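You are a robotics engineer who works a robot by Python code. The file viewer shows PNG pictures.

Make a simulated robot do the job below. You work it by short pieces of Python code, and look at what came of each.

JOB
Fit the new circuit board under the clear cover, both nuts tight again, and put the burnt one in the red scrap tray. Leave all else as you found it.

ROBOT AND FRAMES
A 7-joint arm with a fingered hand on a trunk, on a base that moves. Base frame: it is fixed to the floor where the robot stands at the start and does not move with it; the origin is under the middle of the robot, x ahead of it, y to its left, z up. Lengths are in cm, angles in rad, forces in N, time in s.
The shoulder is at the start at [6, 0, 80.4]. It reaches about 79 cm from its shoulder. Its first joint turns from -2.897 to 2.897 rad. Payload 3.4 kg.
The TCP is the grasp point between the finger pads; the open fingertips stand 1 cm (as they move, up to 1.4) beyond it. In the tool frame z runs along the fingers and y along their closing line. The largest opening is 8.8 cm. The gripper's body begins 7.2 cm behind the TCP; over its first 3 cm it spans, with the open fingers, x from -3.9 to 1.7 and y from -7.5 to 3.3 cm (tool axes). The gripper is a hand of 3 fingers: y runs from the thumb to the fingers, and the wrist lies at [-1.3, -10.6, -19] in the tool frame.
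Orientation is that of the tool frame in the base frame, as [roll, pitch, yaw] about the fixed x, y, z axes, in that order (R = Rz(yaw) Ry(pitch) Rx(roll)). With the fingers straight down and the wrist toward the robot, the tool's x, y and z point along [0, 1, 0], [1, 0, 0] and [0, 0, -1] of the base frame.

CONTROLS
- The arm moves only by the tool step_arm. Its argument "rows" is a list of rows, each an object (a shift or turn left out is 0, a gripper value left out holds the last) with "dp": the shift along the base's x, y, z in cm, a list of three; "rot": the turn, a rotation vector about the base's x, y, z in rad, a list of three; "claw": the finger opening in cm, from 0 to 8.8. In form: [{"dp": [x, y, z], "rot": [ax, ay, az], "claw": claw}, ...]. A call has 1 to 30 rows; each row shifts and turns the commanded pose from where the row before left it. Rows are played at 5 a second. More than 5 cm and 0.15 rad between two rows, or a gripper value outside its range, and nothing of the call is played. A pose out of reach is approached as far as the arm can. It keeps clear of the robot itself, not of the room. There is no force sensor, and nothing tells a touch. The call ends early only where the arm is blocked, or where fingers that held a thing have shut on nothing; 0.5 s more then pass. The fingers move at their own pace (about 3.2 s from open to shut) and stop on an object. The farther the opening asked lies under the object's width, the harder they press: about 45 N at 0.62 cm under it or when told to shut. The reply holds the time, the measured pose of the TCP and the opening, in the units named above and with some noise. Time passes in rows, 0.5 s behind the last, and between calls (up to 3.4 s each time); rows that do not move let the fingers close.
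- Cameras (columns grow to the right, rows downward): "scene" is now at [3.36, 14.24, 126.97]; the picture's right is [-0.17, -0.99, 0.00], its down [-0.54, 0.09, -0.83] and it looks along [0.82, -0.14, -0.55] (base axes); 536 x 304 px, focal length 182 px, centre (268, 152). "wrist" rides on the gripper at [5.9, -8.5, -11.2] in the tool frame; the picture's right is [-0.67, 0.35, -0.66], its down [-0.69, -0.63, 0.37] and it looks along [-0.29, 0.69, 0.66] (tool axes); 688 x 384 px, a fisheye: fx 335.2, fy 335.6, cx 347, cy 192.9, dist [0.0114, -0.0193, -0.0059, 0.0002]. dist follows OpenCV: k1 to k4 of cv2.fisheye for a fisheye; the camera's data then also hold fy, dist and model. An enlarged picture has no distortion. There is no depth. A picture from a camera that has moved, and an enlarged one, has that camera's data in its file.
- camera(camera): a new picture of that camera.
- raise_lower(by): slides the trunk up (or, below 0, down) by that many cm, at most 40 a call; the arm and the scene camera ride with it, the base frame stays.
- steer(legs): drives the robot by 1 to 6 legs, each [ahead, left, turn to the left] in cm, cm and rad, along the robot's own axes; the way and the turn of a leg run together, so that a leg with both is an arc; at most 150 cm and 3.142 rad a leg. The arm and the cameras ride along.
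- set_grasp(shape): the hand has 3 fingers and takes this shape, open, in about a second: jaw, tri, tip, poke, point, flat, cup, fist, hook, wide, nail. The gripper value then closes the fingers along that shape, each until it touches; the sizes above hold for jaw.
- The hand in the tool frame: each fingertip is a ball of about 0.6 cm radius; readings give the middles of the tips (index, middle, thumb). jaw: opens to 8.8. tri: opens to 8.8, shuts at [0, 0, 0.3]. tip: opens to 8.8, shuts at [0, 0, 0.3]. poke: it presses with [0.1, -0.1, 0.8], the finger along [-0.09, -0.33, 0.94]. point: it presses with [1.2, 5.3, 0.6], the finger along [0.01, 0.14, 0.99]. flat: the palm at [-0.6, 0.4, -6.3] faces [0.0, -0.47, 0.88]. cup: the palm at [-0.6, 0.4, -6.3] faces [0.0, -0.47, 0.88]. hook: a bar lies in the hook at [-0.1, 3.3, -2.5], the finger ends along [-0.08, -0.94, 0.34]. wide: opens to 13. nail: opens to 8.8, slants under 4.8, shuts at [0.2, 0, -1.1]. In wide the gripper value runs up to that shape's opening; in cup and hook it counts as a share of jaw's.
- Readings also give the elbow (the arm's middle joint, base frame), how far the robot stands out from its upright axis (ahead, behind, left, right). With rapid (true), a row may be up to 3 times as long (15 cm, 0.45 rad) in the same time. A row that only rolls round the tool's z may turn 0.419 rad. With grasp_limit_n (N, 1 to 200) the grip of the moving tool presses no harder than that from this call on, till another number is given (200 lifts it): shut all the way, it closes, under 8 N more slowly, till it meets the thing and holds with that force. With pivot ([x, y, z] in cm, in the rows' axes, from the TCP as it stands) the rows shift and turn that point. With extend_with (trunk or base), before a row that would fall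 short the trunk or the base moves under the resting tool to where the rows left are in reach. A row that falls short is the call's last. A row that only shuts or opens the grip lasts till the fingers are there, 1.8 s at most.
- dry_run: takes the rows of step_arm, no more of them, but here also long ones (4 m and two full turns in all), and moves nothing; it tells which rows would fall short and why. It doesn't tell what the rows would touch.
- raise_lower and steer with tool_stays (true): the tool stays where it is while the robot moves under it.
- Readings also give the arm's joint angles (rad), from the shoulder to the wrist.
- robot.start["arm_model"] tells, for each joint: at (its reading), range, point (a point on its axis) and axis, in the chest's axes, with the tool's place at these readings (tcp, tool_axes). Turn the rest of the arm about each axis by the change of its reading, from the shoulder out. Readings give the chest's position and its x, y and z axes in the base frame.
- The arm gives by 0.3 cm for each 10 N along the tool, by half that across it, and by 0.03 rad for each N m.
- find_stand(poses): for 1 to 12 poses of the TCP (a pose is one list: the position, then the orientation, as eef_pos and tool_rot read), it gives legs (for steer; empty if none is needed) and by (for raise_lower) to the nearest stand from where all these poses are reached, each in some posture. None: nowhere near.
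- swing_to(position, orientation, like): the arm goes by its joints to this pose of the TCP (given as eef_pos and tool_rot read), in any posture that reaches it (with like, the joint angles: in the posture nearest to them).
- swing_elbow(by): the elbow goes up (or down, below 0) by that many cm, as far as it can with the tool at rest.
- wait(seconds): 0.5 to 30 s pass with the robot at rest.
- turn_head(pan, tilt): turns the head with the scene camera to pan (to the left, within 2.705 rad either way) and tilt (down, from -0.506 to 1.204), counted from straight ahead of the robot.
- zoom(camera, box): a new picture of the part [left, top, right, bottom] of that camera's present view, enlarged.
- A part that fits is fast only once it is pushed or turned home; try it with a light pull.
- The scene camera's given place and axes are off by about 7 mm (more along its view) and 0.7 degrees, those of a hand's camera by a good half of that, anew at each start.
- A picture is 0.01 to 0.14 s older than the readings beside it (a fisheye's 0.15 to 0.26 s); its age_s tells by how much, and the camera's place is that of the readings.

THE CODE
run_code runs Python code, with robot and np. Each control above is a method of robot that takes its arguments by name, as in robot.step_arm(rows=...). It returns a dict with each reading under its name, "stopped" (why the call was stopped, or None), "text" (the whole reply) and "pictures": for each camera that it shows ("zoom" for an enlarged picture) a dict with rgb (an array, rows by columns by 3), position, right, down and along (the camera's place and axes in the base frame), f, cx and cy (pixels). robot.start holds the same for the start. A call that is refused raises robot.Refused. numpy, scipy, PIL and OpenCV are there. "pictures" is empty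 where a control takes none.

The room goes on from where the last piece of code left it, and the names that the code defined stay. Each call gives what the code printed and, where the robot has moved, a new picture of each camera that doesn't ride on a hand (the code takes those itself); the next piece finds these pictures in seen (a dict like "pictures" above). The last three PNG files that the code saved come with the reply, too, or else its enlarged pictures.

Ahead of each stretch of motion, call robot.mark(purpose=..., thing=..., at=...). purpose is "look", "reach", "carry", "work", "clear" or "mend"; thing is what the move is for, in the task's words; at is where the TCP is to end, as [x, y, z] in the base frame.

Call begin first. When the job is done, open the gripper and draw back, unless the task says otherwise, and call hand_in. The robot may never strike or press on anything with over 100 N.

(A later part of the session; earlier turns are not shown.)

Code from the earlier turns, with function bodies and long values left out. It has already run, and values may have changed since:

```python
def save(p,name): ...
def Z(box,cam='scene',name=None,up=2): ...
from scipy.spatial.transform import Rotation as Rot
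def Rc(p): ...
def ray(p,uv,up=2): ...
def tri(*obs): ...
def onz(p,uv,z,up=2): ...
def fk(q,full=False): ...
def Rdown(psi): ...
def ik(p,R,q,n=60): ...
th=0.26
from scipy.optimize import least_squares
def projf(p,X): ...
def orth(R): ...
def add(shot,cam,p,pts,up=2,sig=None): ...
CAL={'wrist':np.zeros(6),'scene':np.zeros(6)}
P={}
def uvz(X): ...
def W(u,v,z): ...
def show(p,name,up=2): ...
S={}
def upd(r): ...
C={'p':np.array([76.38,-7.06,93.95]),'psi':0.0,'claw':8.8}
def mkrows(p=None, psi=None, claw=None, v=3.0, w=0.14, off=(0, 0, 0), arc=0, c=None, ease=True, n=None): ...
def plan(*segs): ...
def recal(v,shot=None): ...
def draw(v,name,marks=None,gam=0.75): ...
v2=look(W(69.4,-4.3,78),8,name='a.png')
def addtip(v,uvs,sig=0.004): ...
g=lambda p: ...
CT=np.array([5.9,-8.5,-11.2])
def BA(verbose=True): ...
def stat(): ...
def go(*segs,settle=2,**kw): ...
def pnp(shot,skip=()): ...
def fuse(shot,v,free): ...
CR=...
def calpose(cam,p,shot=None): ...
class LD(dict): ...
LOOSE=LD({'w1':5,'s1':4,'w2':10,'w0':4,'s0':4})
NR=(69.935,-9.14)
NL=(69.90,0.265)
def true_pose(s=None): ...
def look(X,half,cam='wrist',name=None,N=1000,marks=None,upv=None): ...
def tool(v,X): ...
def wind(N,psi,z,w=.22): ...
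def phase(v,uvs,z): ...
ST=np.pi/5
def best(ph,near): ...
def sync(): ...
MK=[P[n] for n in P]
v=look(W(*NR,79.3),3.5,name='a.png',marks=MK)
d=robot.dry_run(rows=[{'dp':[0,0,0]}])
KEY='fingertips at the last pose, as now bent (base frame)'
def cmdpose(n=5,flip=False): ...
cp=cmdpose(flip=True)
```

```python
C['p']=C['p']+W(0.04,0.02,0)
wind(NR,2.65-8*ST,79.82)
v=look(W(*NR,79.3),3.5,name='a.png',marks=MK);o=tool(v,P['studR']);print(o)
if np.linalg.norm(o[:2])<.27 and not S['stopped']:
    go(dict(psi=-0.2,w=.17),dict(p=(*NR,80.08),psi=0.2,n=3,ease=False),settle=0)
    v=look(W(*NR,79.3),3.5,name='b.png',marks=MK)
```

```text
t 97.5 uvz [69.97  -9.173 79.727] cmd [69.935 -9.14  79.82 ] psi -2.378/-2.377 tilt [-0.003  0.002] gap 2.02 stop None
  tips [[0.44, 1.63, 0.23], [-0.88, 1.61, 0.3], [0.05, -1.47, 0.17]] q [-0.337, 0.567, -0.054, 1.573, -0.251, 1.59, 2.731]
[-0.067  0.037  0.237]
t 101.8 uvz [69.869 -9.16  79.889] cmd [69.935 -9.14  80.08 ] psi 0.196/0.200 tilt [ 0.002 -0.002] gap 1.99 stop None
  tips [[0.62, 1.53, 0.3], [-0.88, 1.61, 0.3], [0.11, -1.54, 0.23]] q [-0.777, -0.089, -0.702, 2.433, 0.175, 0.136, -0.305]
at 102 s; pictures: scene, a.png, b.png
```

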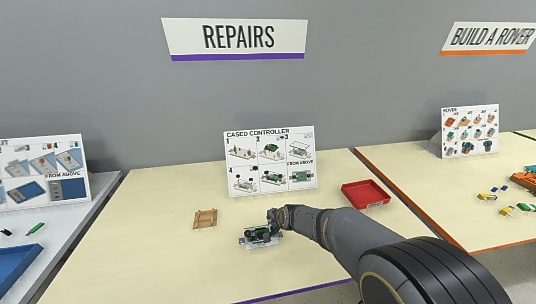

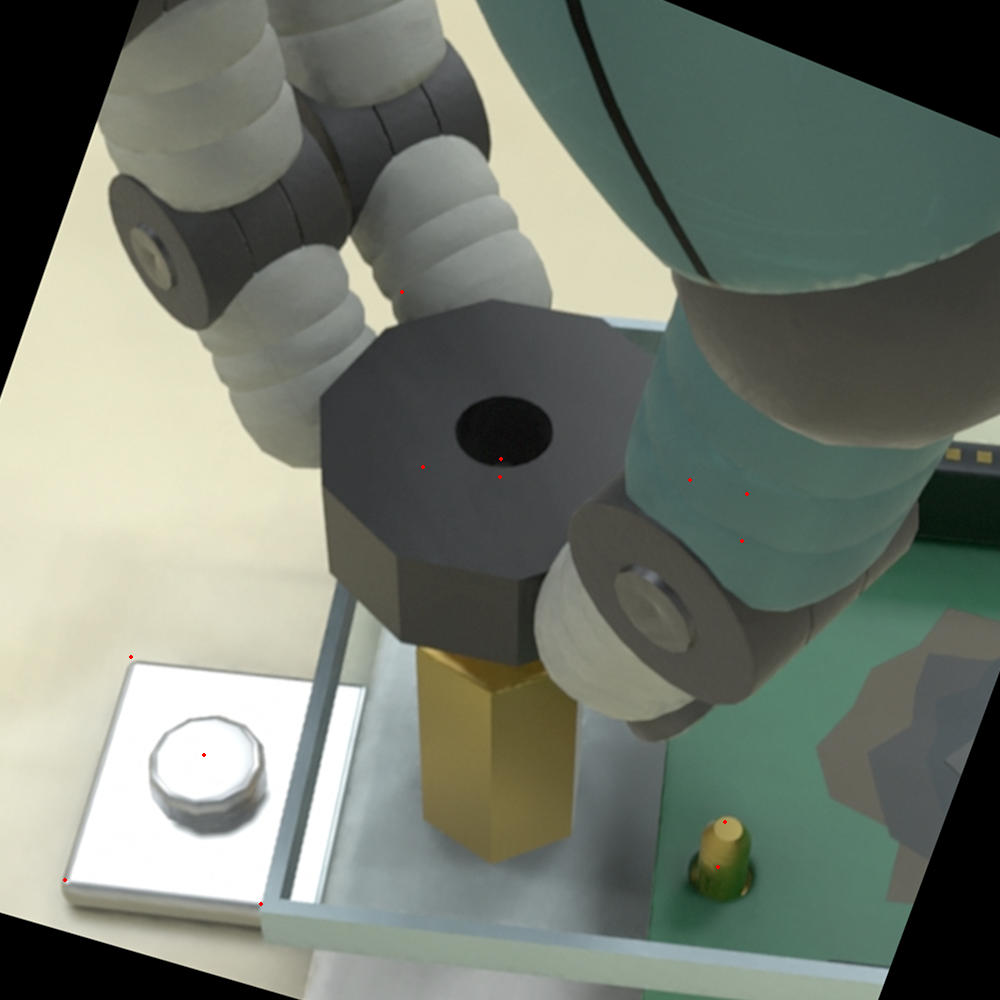

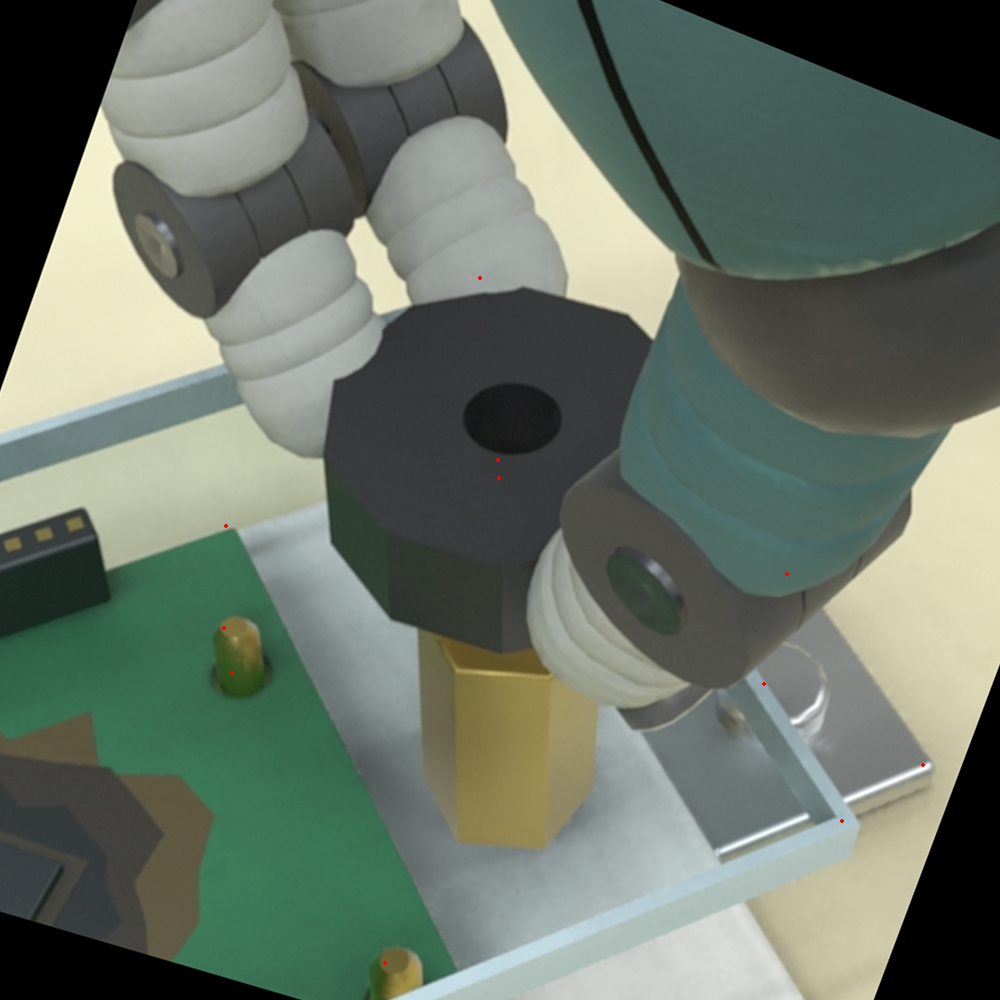

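```python
go(dict(psi=2.3,w=.17),dict(p=(*NR,80.2),psi=2.65,n=3,ease=False),settle=1)
v=look(W(*NR,79.3),3.5,name='a.png',marks=MK);print(tool(v,P['studR']))
```

```text
t 106.0 uvz [70.018 -9.25  80.129] cmd [69.935 -9.14  80.2  ] psi 2.643/2.650 tilt [-0.005  0.002] gap 2.12 stop None
  tips [[0.59, 1.43, 0.29], [-0.88, 1.61, 0.3], [-0.03, -1.48, 0.22]] q [-2.435, -0.934, -2.033, 1.497, -0.319, 1.625, -2.201]
[-0.072  0.117  0.606]
at 106 s; pictures: scene, a.png
```

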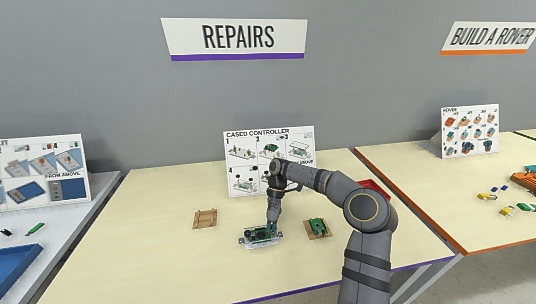

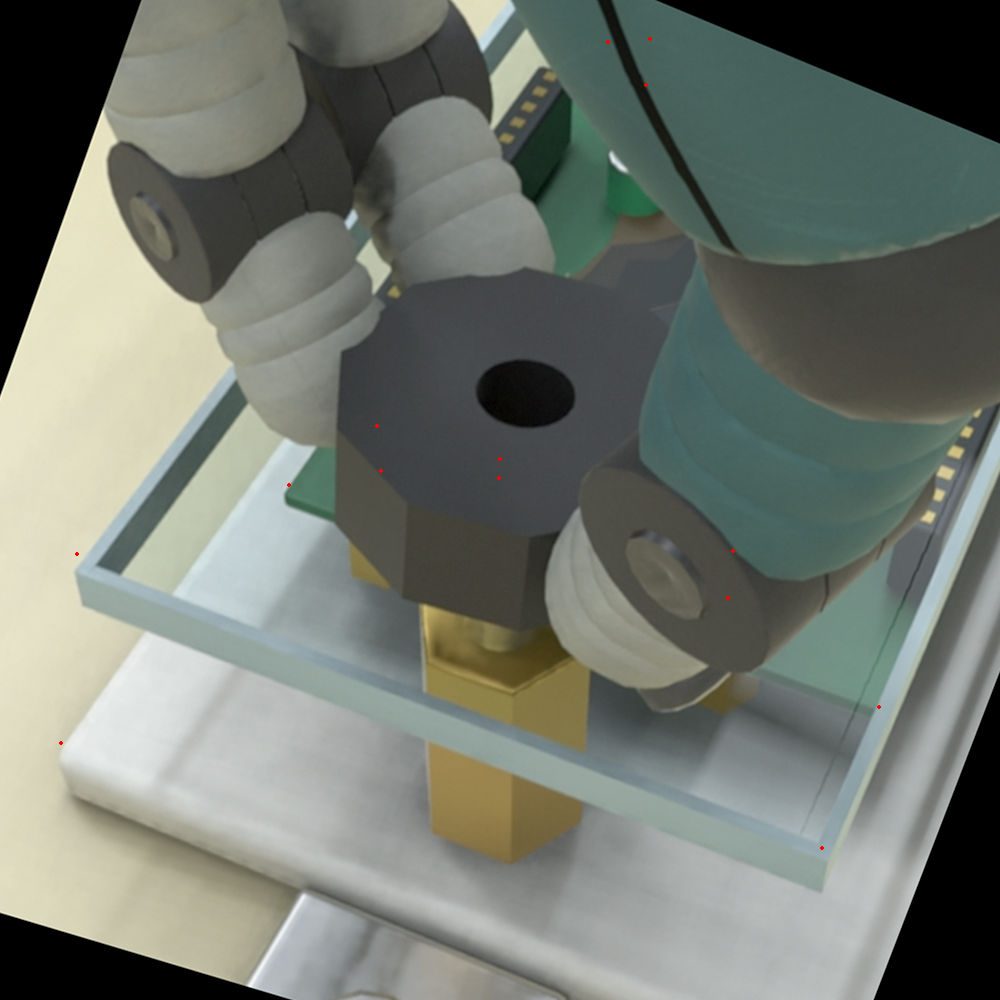

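```python
TR=(80.0,-10.5)
robot.mark(purpose='carry',thing='the right nut',at=W(*TR,76.3).tolist())
go(dict(p=(*NR,82.2),v=.8),settle=1)
v=look(W(*NR,80.3),4,name='a.png',marks=MK)
sv=look(W(*NR,80.3),4,cam='scene',name='b.png',N=700)
```

```text
t 107.4 uvz [69.868 -9.127 82.26 ] cmd [69.935 -9.14  82.2  ] psi 2.647/2.650 tilt [-0.002  0.004] gap 2.05 stop None
  tips [[0.48, 1.37, 0.29], [-0.88, 1.55, 0.2], [-0.03, -1.48, 0.22]] q [-2.421, -0.902, -1.998, 1.487, -0.298, 1.665, -2.19]
at 107 s; pictures: scene, a.png, b.png
```

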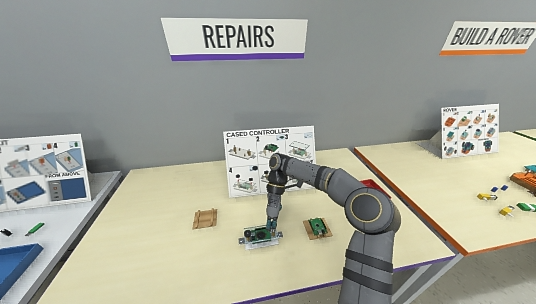

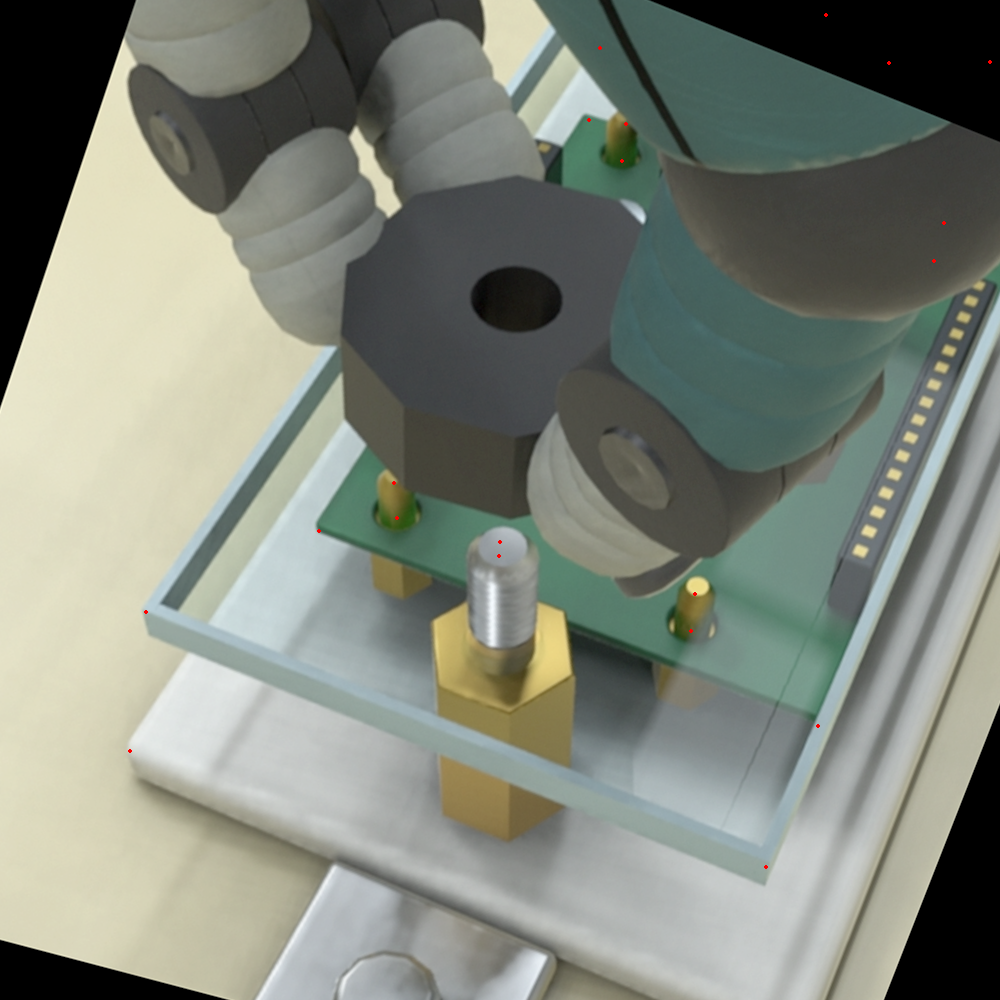

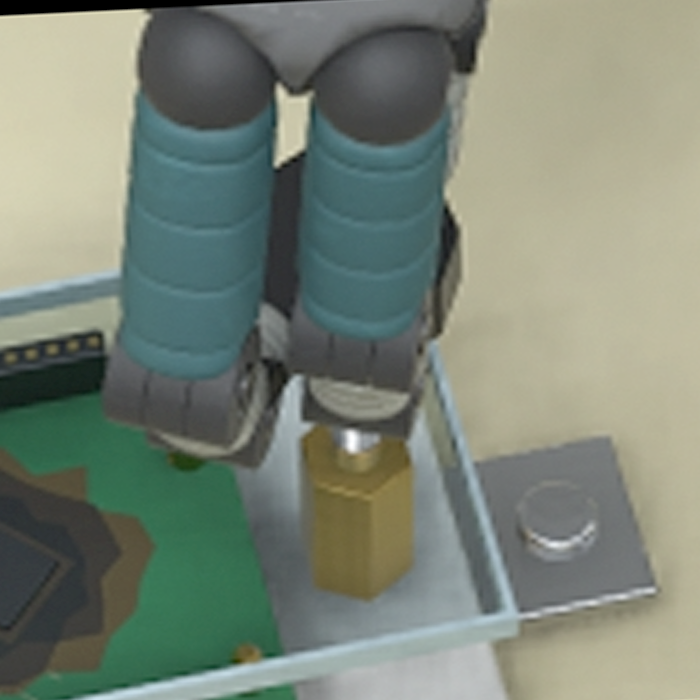

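```python
def tooldir(v,uv):
    d=CR@Rot.from_rotvec(CAL['wrist'][3:]).as_matrix()@v['Rv']@np.array([(uv[0]-v['cx'])/v['f'],(uv[1]-v['cy'])/v['f'],1]);return d/np.linalg.norm(d)
def toolcam(): return CT+CR@CAL['wrist'][:3]
def nutfit(v,bore,top,bot=(),H=None):
    o=toolcam();db=tooldir(v,bore);c0=o+db*(-0.25-o[2])/db[2]
    D=np.array([tooldir(v,u) for u in top]);X=o+D*((-0.25-o[2])/D[:,2])[:,None];a=np.arctan2(X[:,1]-c0[1],X[:,0]-c0[0]);ph=np.angle(np.exp(10j*a).sum())/10;k=np.round((a-ph)/ST)
    Db=[(i,tooldir(v,u)) for i,u in bot]
    def res(x):
        R=Rot.from_rotvec([x[3],x[4],0]).as_matrix();pts=[x[:3]]+[x[:3]+R@[1.3*np.cos(x[5]+j*ST),1.3*np.sin(x[5]+j*ST),0] for j in k]
        pts+=[pts[i+1]+R@[0,0,x[6]] for i,_ in Db];d=np.array(pts)-o
        return np.r_[(d/np.linalg.norm(d,axis=1)[:,None]-np.array([db]+list(D)+[b for _,b in Db])).ravel()/.0006,(x[6]-(H or .9))/(.01 if H else .3)]
    s=least_squares(res,np.r_[c0,0,0,ph,.9]);x=s.x;sd=np.sqrt(np.diag(np.linalg.pinv(s.jac.T@s.jac)))
    ax=Rot.from_rotvec([x[3],x[4],0]).apply([0,0,1])
    print('nut top',x[:3],sd[:3],'axis',ax,sd[3:5],'ph %.3f h %.2f rms %.1f'%(x[5],x[6],np.sqrt((s.fun**2).mean())));return x[:3],ax
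nutfit(v,(516,299),[(405,402),(517,434),(341,335),(347,263),(414,195),(514,175),(612,199)],[(0,(405,487)),(1,(510,517)),(2,(345,419))])
add('w11','wrist',v,dict(studR=(503,546),p3=(697,586),oh3=(692,625),oh4=(398,511),tabRF=None) if False else dict(studR=(503,546),p4=(697,586),oh4=(692,625),oh3=(398,511),ob3=(316,523),ob2=(584,115),oh2=(620,154)),up=1)
pnp('w11')
go(dict(p=(*TR,78.2),psi=0,w=.149,arc=2.0),settle=2)
v=look(S['pt']-[0,0,.5],4,name='a.png')
vL=look(W(69.9,-3,78),7,name='b.png',marks=MK) if False else None
save(v['full'],'b.png')
sv=look(W(*TR,77.3),4,cam='scene',name='c.png',N=700)
```

```text
nut top [-0.266  0.105 -0.111] [0.024 0.036 0.047] axis [ 0.034 -0.     0.999] [0.007 0.006] ph -0.314 h 0.91 rms 1.3
w11 tcp [69.836 -9.167 82.093] psi 2.6417 tilt [0.006 0.009] rms 0.97 dcam [-0.175 -0.136 -0.19 ] [ 0.007 -0.007 -0.007]
t 111.9 uvz [ 79.988 -10.514  78.22 ] cmd [ 80.  -10.5  78.2] psi 0.000/0.000 tilt [ 0.002 -0.002] gap 2.05 stop None
  tips [[0.48, 1.37, 0.29], [-0.88, 1.55, 0.2], [0.02, -1.52, 0.2]] q [-2.677, -0.347, -2.559, 2.044, -0.969, 0.25, 0.909]
at 112 s; pictures: scene, a.png, b.png, c.png
```

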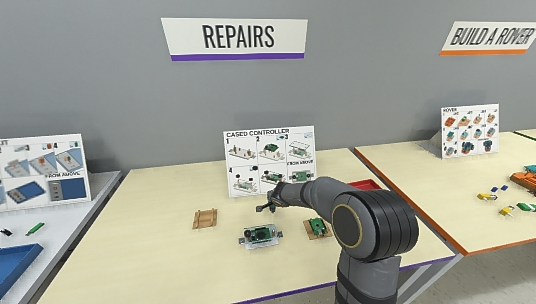

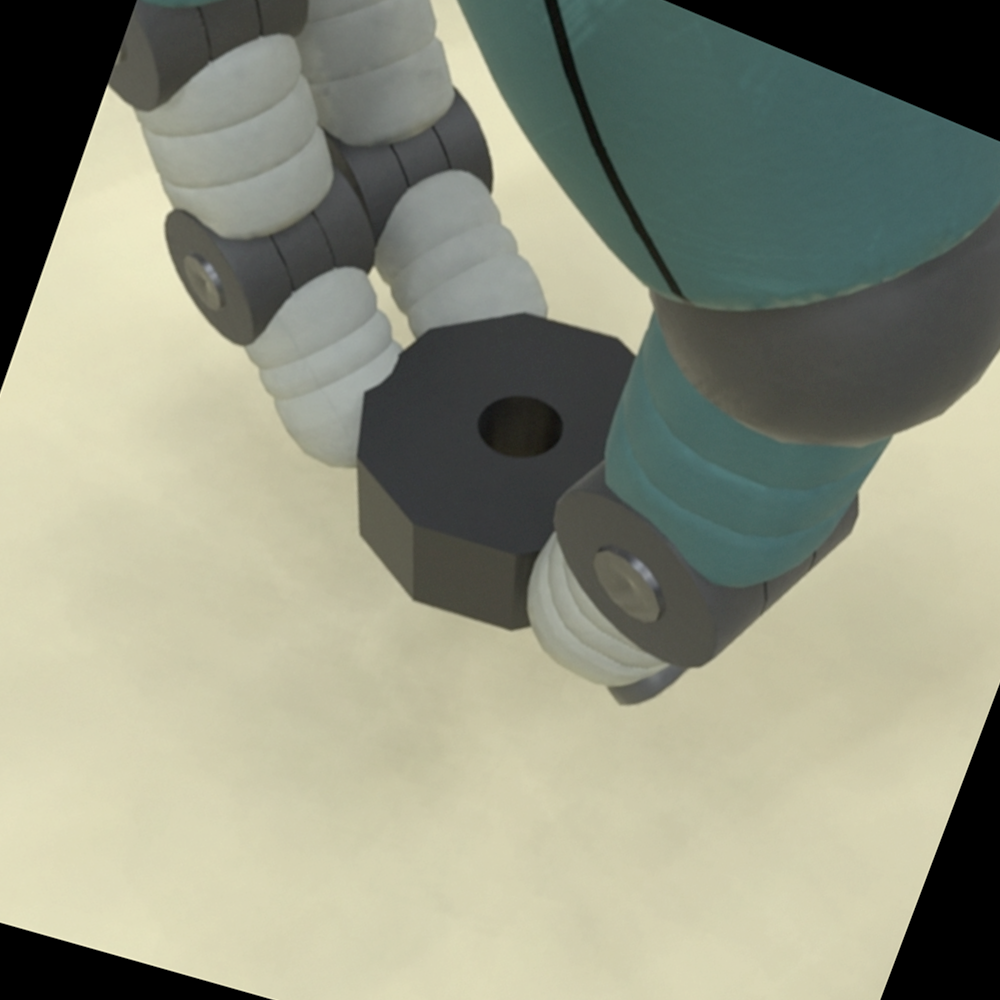

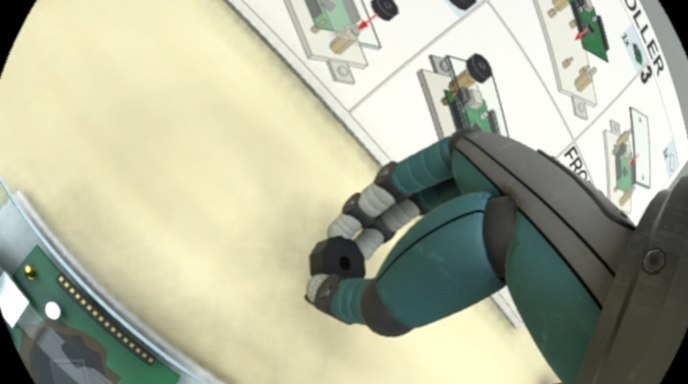

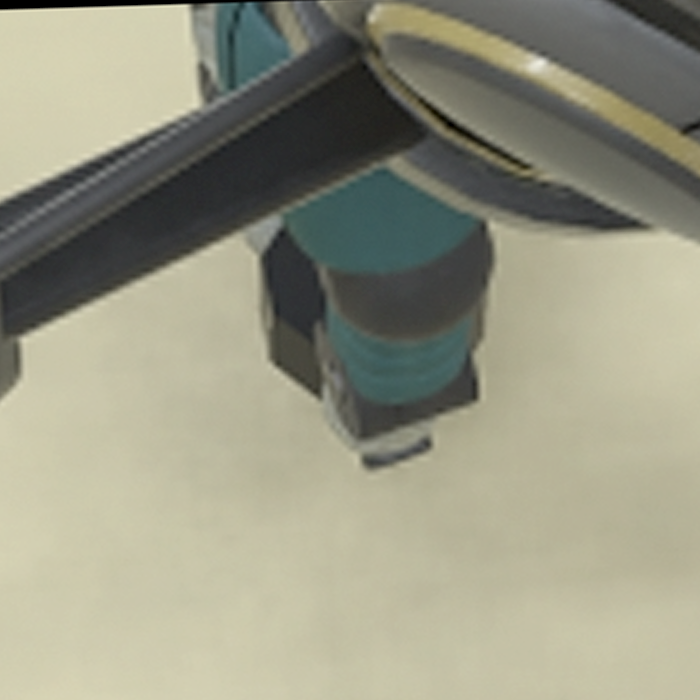

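```python
go(dict(p=(*TR,76.25),v=.8),settle=1)
v=look(S['pt']-[0,0,.5],4,name='a.png')
robot.mark(purpose='clear',thing='the right nut',at=W(*TR,79).tolist())
go(dict(claw=4.2),dict(p=(*TR,79),v=1.5),settle=2)
vTR=look(W(*TR,76),3.5,name='b.png')
vTRb=look(W(70.5,-5,77),8,name='c.png',marks=MK)
sTR=look(W(*TR,76),4,cam='scene',N=700)
```

```text
t 113.5 uvz [ 80.023 -10.519  76.243] cmd [ 80.   -10.5   76.25] psi -0.000/0.000 tilt [ 0.001 -0.001] gap 2.08 stop None
  tips [[0.48, 1.37, 0.29], [-0.88, 1.55, 0.2], [0.02, -1.52, 0.2]] q [-2.655, -0.412, -2.532, 2.051, -1.244, 0.248, 1.157]
t 116.0 uvz [ 80.031 -10.652  79.011] cmd [ 80.  -10.5  79. ] psi -0.002/0.000 tilt [ 0.001 -0.002] gap 4.1 stop None
  tips [[0.57, 2.53, 0.39], [-0.85, 2.64, 0.29], [-0.03, -2.81, 0.18]] q [-2.421, -0.408, -2.267, 2.037, -1.134, 0.349, 1.005]
at 116 s; pictures: scene, a.png, b.png, c.png
```

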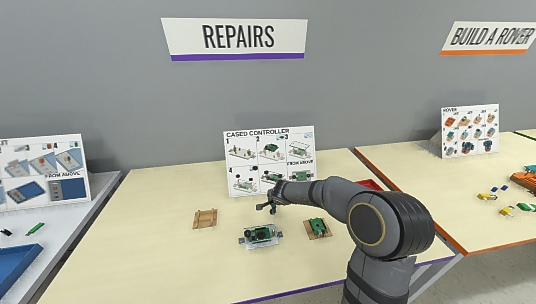

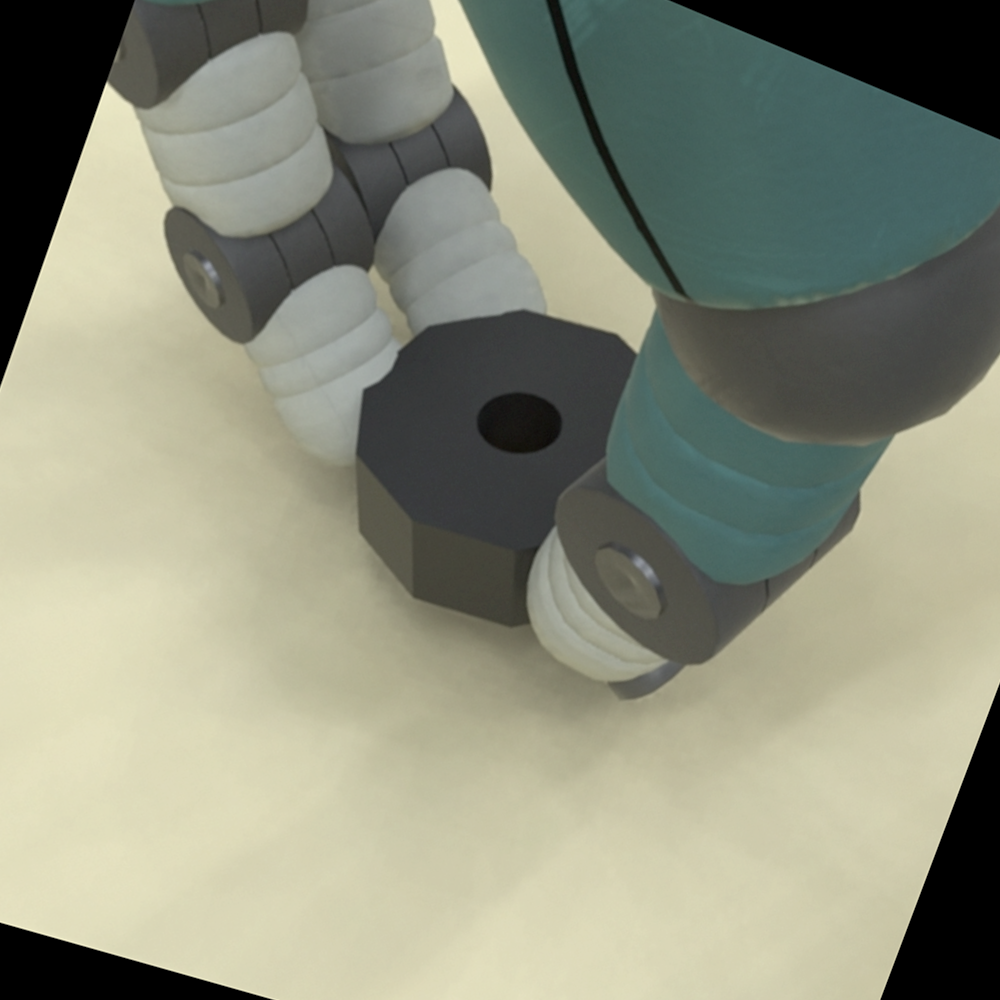

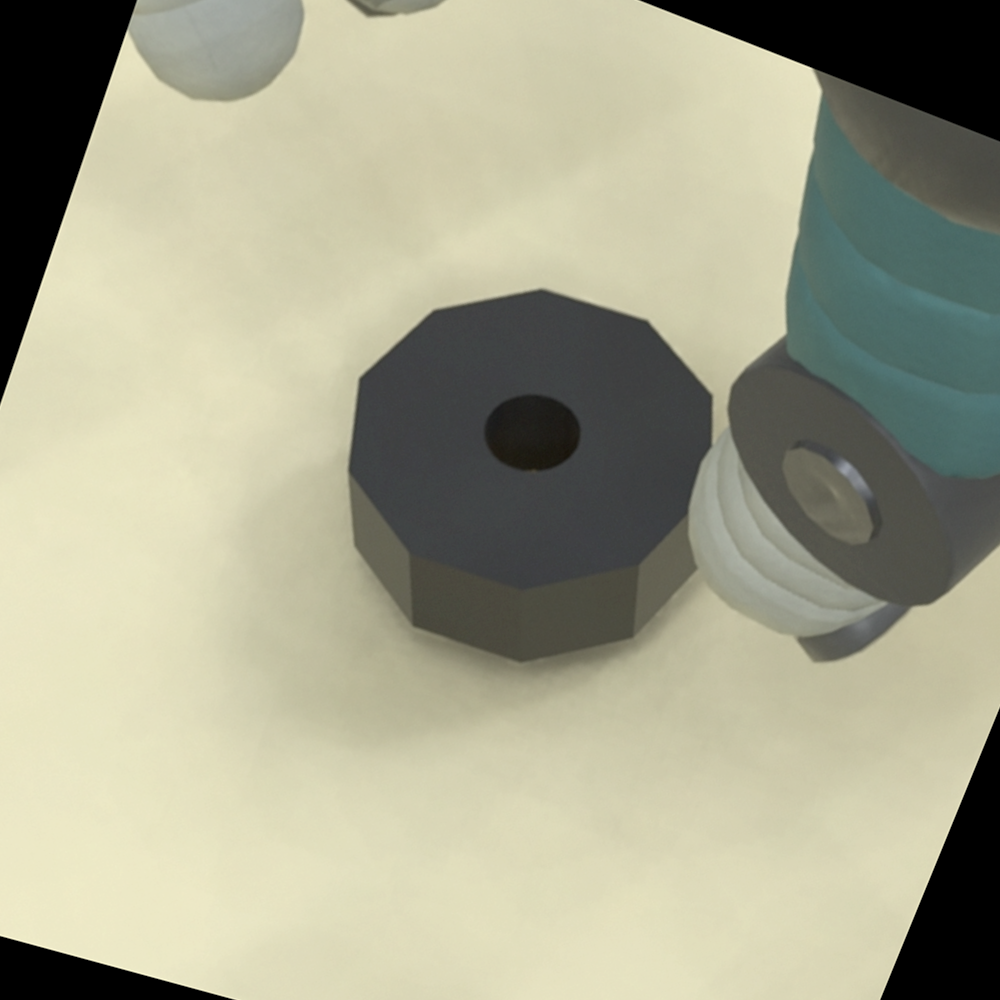

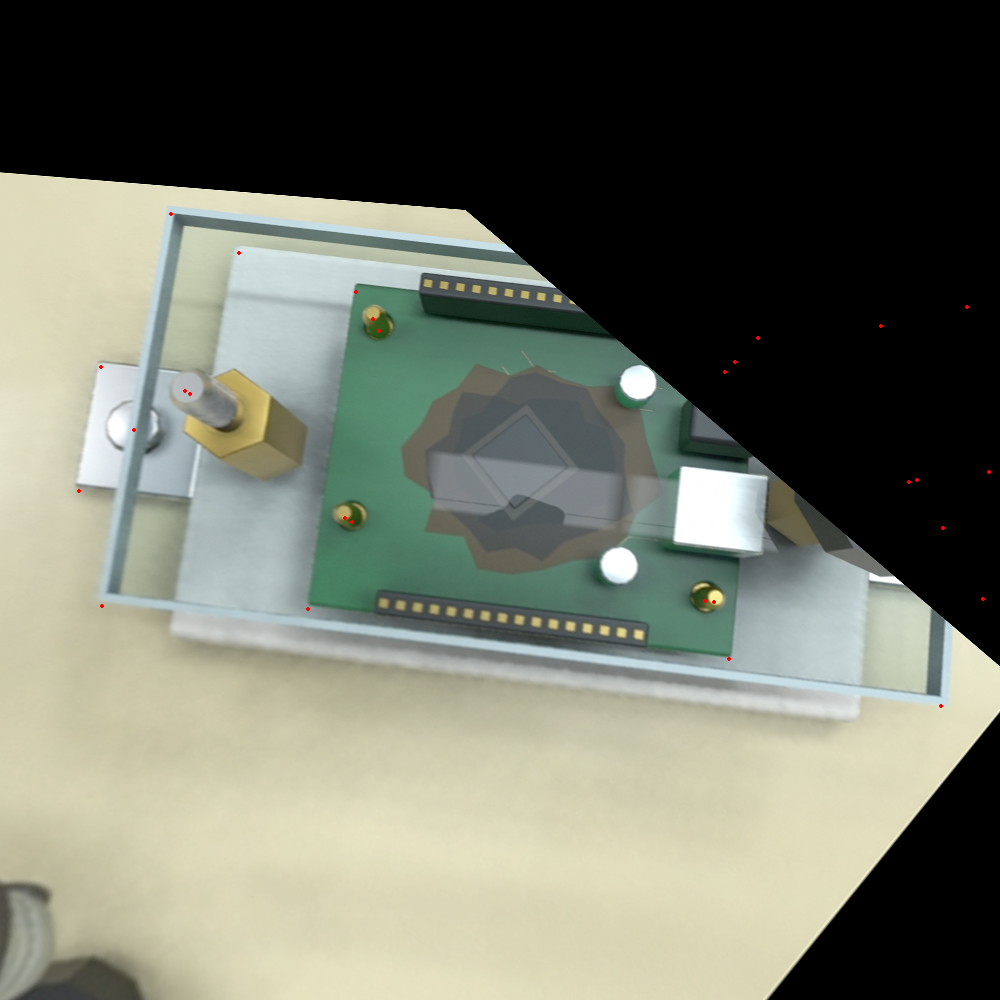

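```python
add('w12','wrist',vTRb,dict(studR=(187,386),p3=(372,313),p4=(343,513),p1=(715,598),ob3=(355,283),ob4=(309,603),ob1=(730,656),tabRN=(100,361),tabRF=(77,486),oh1=(706,596),oh4=(351,516),oh3=(378,325)),up=1)
pt,Rt=pnp('w12')
top=[(349,470),(359,378),(435,310),(542,289),(647,320),(712,395),(638,565),(523,590),(411,552)]
c_,ax=nutfit(vTR,(532,432),top,[(0,(355,546)),(6,(634,637)),(7,(521,661)),(8,(413,625))])
print(uvz(vTR['S']['pf']+vTR['S']['Rf']@c_),uvz(pt+Rt@c_))
print(phase(vTR,top,76.4))
recal(v2,'w2');cL,phL=phase(v2,[(800,304),(852,301),(897,329),(917,376),(905,424),(864,457),(812,461),(767,436),(743,390),(757,339)],79.72);print(cL,phL,best(phL,-2.2))
draw(sTR,'a.png')
psL=best(phL,-2.2)
for segs in ([dict(p=(77,-8.5,83)),dict(p=(*NL,82),psi=psL,w=.149)],[dict(p=(70,-6,83),psi=0,arc=1.5),dict(p=(*NL,82),psi=psL,w=.149)]):
    rows,c=plan(*segs);print(len(rows),robot.dry_run(rows=rows[:30])['text'][:400])
```

```text
w12 tcp [ 80.124 -10.594  78.967] psi 0.0007 tilt [ 0.005 -0.006] rms 1.81 dcam [ 0.034  0.06  -0.097] [-0.003 -0.004  0.002]
nut top [-0.193  0.037  2.573] [0.019 0.026 0.043] axis [ 0.005 -0.     1.   ] [0.007 0.006] ph -0.265 h 0.91 rms 0.3
[ 80.08  -10.834  76.443] [ 80.175 -10.802  76.395]
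(array([ 80.106, -10.853,   1.303]), np.float64(-0.052029194716954816))
[69.87   0.26   1.268] -0.014125344201038942 -1.9290258699260898
19 would fall short: row 18 (row 18: joint 1, 6 at its end (1 is at the shoulder); short by 0.5 cm and 0.087 rad; another posture of the arm reaches the last pose; with extend_with the robot looks for a place from which the rows are in reach)
fingertips at the last pose, as now bent (base frame): [[67.9, 15.6, 81.7], [66.4, 15.8, 81.7], [67.8, 21.1, 81.8]]
22 every row is in reach
fingertips at the last pose, as now bent (base frame): [[67.9, 15.6, 81.7], [66.4, 15.7, 81.7], [67.9, 21.0, 81.8]]
at 116 s; pictures: scene, a.png
```

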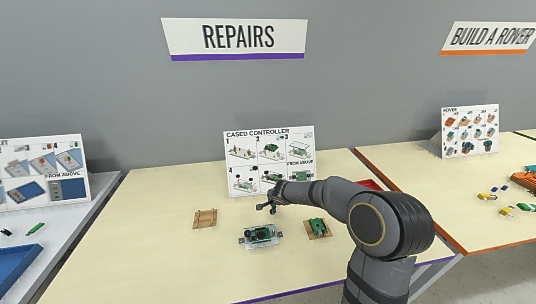

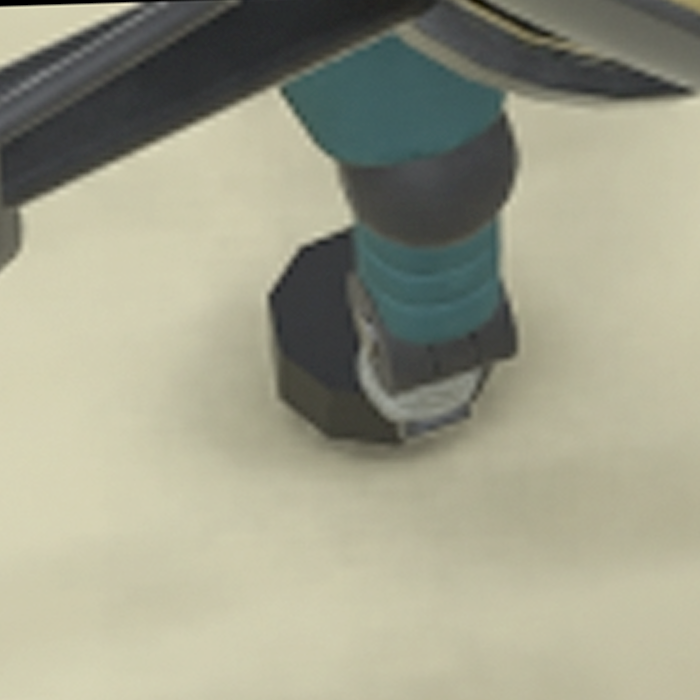

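```python
TRn=(80.13,-10.82,76.4);phR=-0.05
segs=[dict(p=(70,-7,83),psi=0,arc=1.5,ease=False,v=2.5),dict(p=(*NL,81.8),psi=psL,w=.149)]
rows,c=plan(*segs);t_=robot.dry_run(rows=rows+[{'dp':[0,0,-2.2],'rot':[0,0,-.6]}]+[{'rot':[0,0,1.45]}]*4)['text'];print(len(rows),t_)
if t_.startswith('every'):
    robot.mark(purpose='reach',thing='the left nut',at=W(*NL,79.55).tolist())
    go(*segs)
    v=look(W(69.9,-1.5,78.5),5.5,name='a.png',marks=MK)
```

```text
21 every row is in reach
fingertips at the last pose, as now bent (base frame): [[65.4, 16.7, 79.4], [64.9, 18.1, 79.4], [70.2, 19.3, 79.5]]
t 120.8 uvz [69.953  0.118 81.964] cmd [69.9    0.265 81.8  ] psi -1.936/-1.929 tilt [-0.004 -0.002] gap 4.1 stop None
  tips [[0.57, 2.53, 0.39], [-0.85, 2.64, 0.29], [-0.03, -2.81, 0.18]] q [-1.056, 0.67, -0.686, 1.496, -0.052, 1.569, 2.334]
at 121 s; pictures: scene, a.png
```

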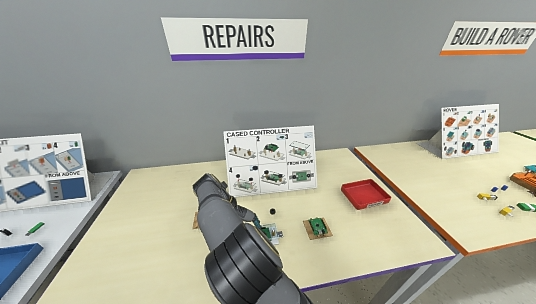

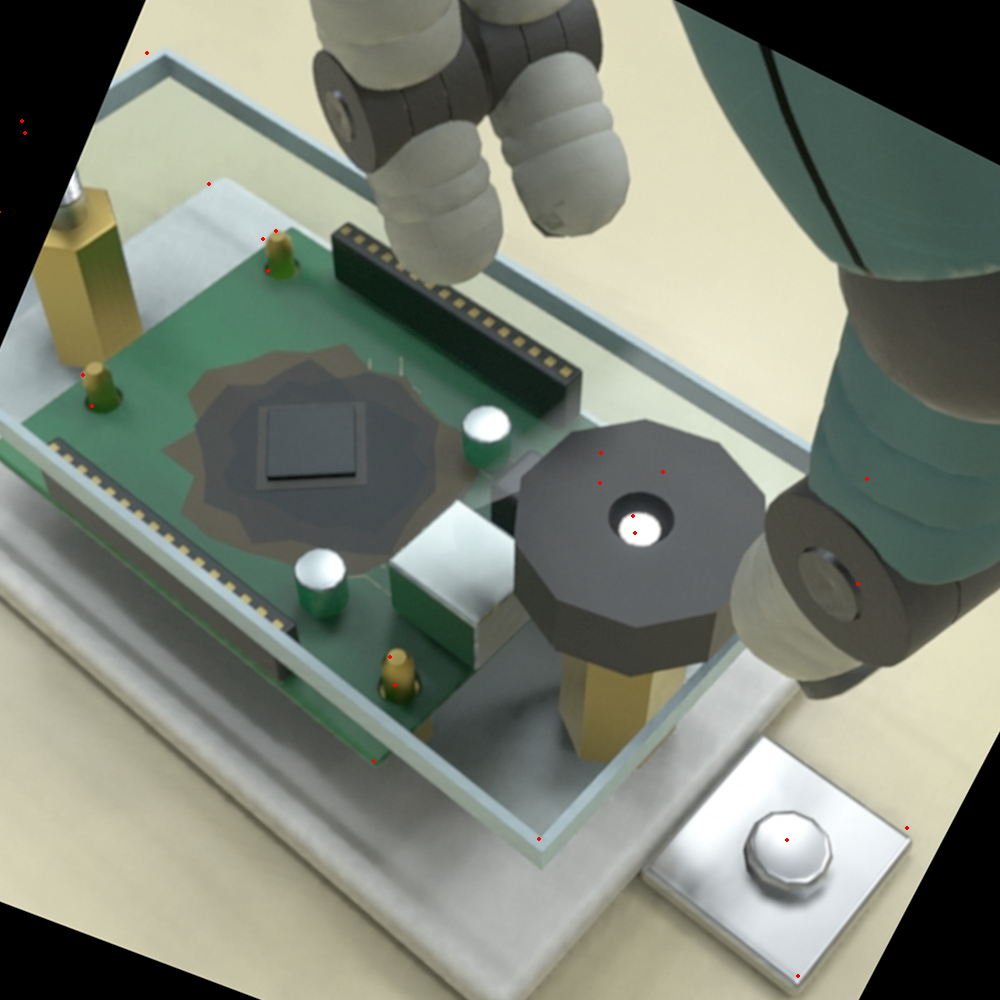

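```python
add('w13','wrist',v,dict(nutL=(641,518),studL=(640,529),p1=(397,656),p4=(94,368),p3=(277,237),oh1=(400,685),oh4=(103,399),oh3=(281,267),ob1=(378,764),ob3=(290,227),scrL=(789,847),tabLN=(911,840),tabLF=(796,982)),up=1)
pt,Rt=pnp('w13');print(uvz(cmdpose(3)),uvz(C['p']),uvz(S['p']))
c_,ax=nutfit(v,(641,518),[(514,539),(522,478),(573,432),(645,419),(718,442),(763,495),(716,614),(634,627),(558,597)],[(7,(632,675)),(8,(559,650))],H=.9)
print((P['nutL']-pt)@Rt)
BA(['nut','stud','p'])
```

```text
w13 tcp [70.011  0.046 81.904] psi -1.9147 tilt [-0.008 -0.002] rms 2.16 dcam [-0.021  0.072 -0.079] [0.001 0.006 0.02 ]
[[70.011  0.215 81.92 ]] [69.9    0.265 81.8  ] [70.098  0.165 81.89 ]
nut top [-0.233 -0.076  2.357] [0.018 0.025 0.042] axis [-0.013  0.002  1.   ] [0.007 0.007] ph 0.284 h 0.91 rms 1.1
[-0.157 -0.17   2.188]
cal {'wrist': array([ 0.003, -0.142,  0.631,  0.005, -0.004,  0.002]), 'scene': array([ 0.286, -0.136,  0.632, -0.002,  0.006, -0.001])} sd [0.044 0.041 0.065 0.002 0.002 0.002] rms 0.983759388798542 odo [0.02  0.07  0.003] tips [-0.5  1.  -0.1 -0.3  0.5 -0.   1.6  1.3 -0.3]
bad [('w1', 'ob3', np.float64(3.7)), ('w3', 'covFR', np.float64(3.5)), ('w7', 'covNR', np.float64(3.3)), ('w7', 'ob4', np.float64(3.4))]
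shots {'s0': 0.6, 'w0': 1.7, 'w1': 1.8, 's1': 0.6, 'w2': 0.3, 'w3': 1.1, 'w4': 2.3, 'w5': 1.4, 'w6': 3.7, 'w7': 6.0, 'w11': 2.2, 'w12': 1.7, 'w13': 8.7}
nutL [69.922  0.258 79.716] [0.04 0.04 0.07]
nutR [69.953 -9.118 79.716] [0.03 0.03 0.07]
p1 [71.726 -1.534 77.393] [0.04 0.04 0.07]
p2 [67.924 -1.553 77.384] [0.04 0.04 0.07]
p3 [67.945 -7.345 77.373] [0.03 0.03 0.07]
p4 [71.148 -7.318 77.39 ] [0.03 0.03 0.07]
studL [69.931  0.255 79.543] [0.04 0.04 0.07]
studR [69.95  -9.124 79.542] [0.03 0.03 0.07]
at 121 s; pictures: scene
```

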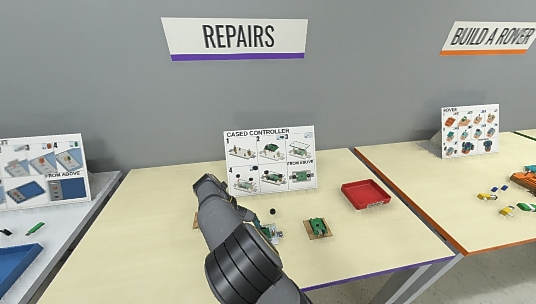

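```python
LOOSE['w13']=15;LOOSE['w7']=6;LOOSE['w6']=5;LOOSE['w11']=5
C['p']=W(70.01,0.17,81.91)
NR=(69.945,-9.125);NL=(69.92,0.26);MK=[P[n] for n in P]
go(dict(p=(*NL,79.55),v=1.0),dict(claw=1.5),dict(),settle=0,grasp_limit_n=20)
v=look(W(*NL,79.3),3.5,name='a.png',marks=MK);o=tool(v,P['studL']);print(o)
if np.linalg.norm(o[:2])<.27 and not S['stopped']:
    robot.mark(purpose='work',thing='the left nut',at=W(*NL,80).tolist())
    go(dict(p=(*NL,79.6),psi=psL+2.2,w=.149),settle=0)
    v=look(W(*NL,79.3),3.5,name='b.png',marks=MK)
```

```text
t 123.6 uvz [69.875  0.229 79.563] cmd [69.92  0.26 79.55] psi -1.935/-1.929 tilt [-0.005 -0.002] gap 1.9 stop None
  tips [[0.4, 1.54, 0.33], [-0.91, 1.43, 0.33], [-0.07, -1.61, 0.15]] q [-1.049, 0.709, -0.668, 1.518, -0.033, 1.515, 2.349]
[ 0.017  0.002 -0.024]
t 127.6 uvz [69.94   0.225 79.583] cmd [69.92  0.26 79.6 ] psi 0.267/0.271 tilt [ 0.003 -0.003] gap 1.83 stop None
  tips [[0.48, 1.46, 0.25], [-0.95, 1.4, 0.21], [-0.06, -1.44, 0.27]] q [-1.005, 0.024, -0.632, 2.349, -0.414, 0.14, 0.501]
at 128 s; pictures: scene, a.png, b.png
```

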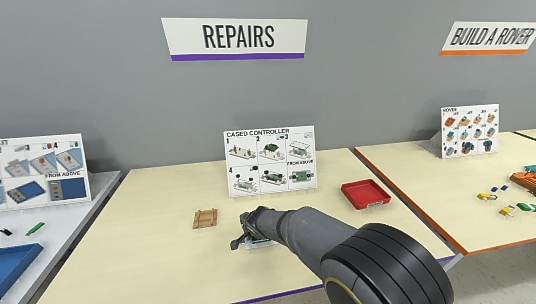

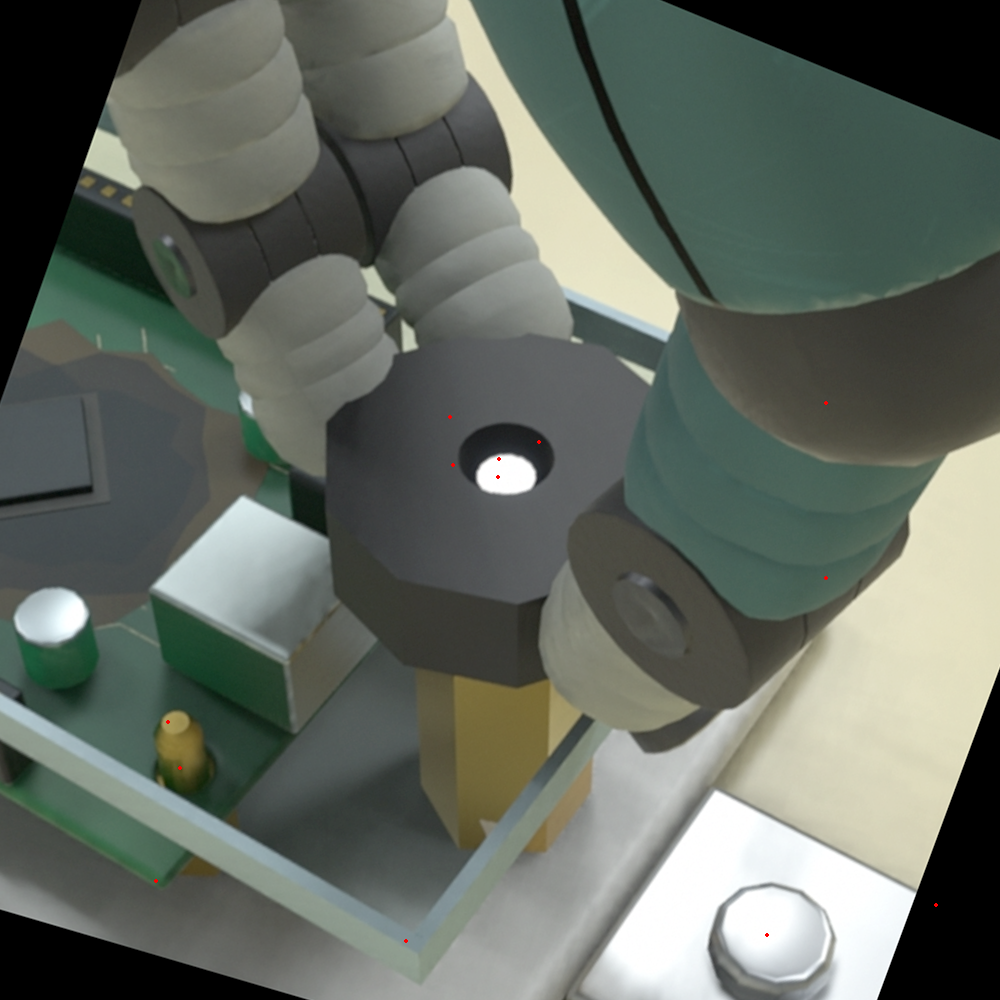

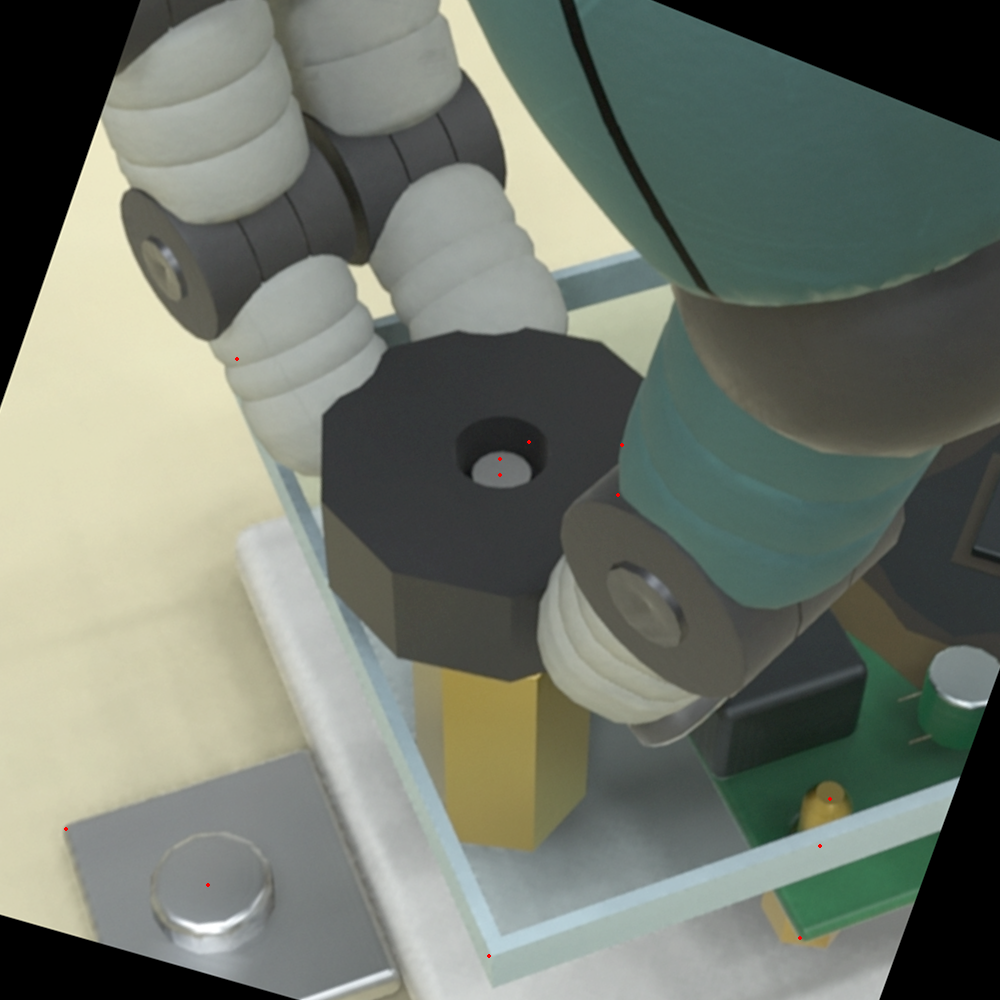

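```python
def ok(*segs):
    rows,c=plan(*segs)
    if len(rows)>30:
        k=int(np.ceil(len(rows)/30));rows=[{'dp':np.sum([r['dp'] for r in rows[i:i+k]],0).tolist(),'rot':np.sum([r['rot'] for r in rows[i:i+k]],0).tolist()} for i in range(0,len(rows),k)]
    t_=robot.dry_run(rows=rows)['text']
    if not t_.startswith('every'): raise RuntimeError(t_)
    return segs
def dsync():
    d=cmdpose(3)[0]-C['p'];print('   drift',uvz(d))
    if np.linalg.norm(d)>.09: C['p']=C['p']+d
def regrip(N,psi,z,lim=15):
    ok(dict(psi=psi,w=.22))
    go(dict(claw=4.2),dict(psi=psi-np.sign(psi-C['psi'])*.25,w=.22),settle=0);dsync()
    go(dict(p=(*N,z),psi=psi,n=2,ease=False),dict(),dict(claw=1.5),dict(),settle=0,grasp_limit_n=lim)
    assert not S['stopped'] and 1.6<S['finger_gap']<2.5 and np.linalg.norm(uvz(S['pt'])[:2]-N)<.33
go(*ok(dict(p=(*NL,79.65),psi=C['psi']+.1,n=1),dict(psi=psL+5.07,w=.18)),settle=0)
v=look(W(*NL,79.3),3.5,name='a.png',marks=MK,N=600);print(uvz(cmdpose(3)))
regrip(NL,psL,79.58)
v=look(W(*NL,79.3),3.5,name='b.png',marks=MK,N=600)
go(*ok(dict(p=(*NL,79.63),psi=C['psi']+.08,n=1),dict(psi=psL+5.07,w=.19)),settle=0)
v=look(W(*NL,79.3),3.5,name='c.png',marks=MK,N=600)
```

```text
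t 131.9 uvz [69.913  0.203 79.604] cmd [69.92  0.26 79.65] psi 3.135/3.141 tilt [-0.002  0.003] gap 1.82 stop None
  tips [[0.73, 1.57, 0.23], [-1.05, 1.37, 0.17], [-0.11, -1.53, 0.22]] q [-0.435, 0.735, -0.176, 1.312, 0.286, 1.735, -2.916]
[[69.938  0.29  79.54 ]]
t 138.8 uvz [69.892  0.228 79.704] cmd [69.92  0.26 79.65] psi -1.685/-1.679 tilt [-0.001  0.001] gap 4.19 stop None
  tips [[0.59, 2.7, 0.3], [-0.85, 2.66, 0.34], [-0.02, -2.78, 0.17]] q [-1.012, 0.586, -0.522, 1.635, -0.236, 1.388, 2.283]
   drift [ 0.002  0.039 -0.08 ]
t 141.2 uvz [69.981  0.219 79.564] cmd [69.92  0.26 79.58] psi -1.932/-1.929 tilt [ 0.001 -0.002] gap 2.03 stop None
  tips [[0.49, 1.57, 0.3], [-0.84, 1.36, 0.33], [-0.04, -1.58, 0.16]] q [-0.96, 0.668, -0.536, 1.52, -0.112, 1.513, 2.409]
t 148.2 uvz [69.941  0.288 79.615] cmd [69.92  0.26 79.63] psi 3.135/3.141 tilt [0.001 0.005] gap 2.02 stop None
  tips [[0.49, 1.57, 0.3], [-0.88, 1.34, 0.18], [-0.06, -1.69, 0.2]] q [-0.405, 0.731, -0.129, 1.312, 0.264, 1.728, -2.899]
at 148 s; pictures: scene, a.png, b.png, c.png
```

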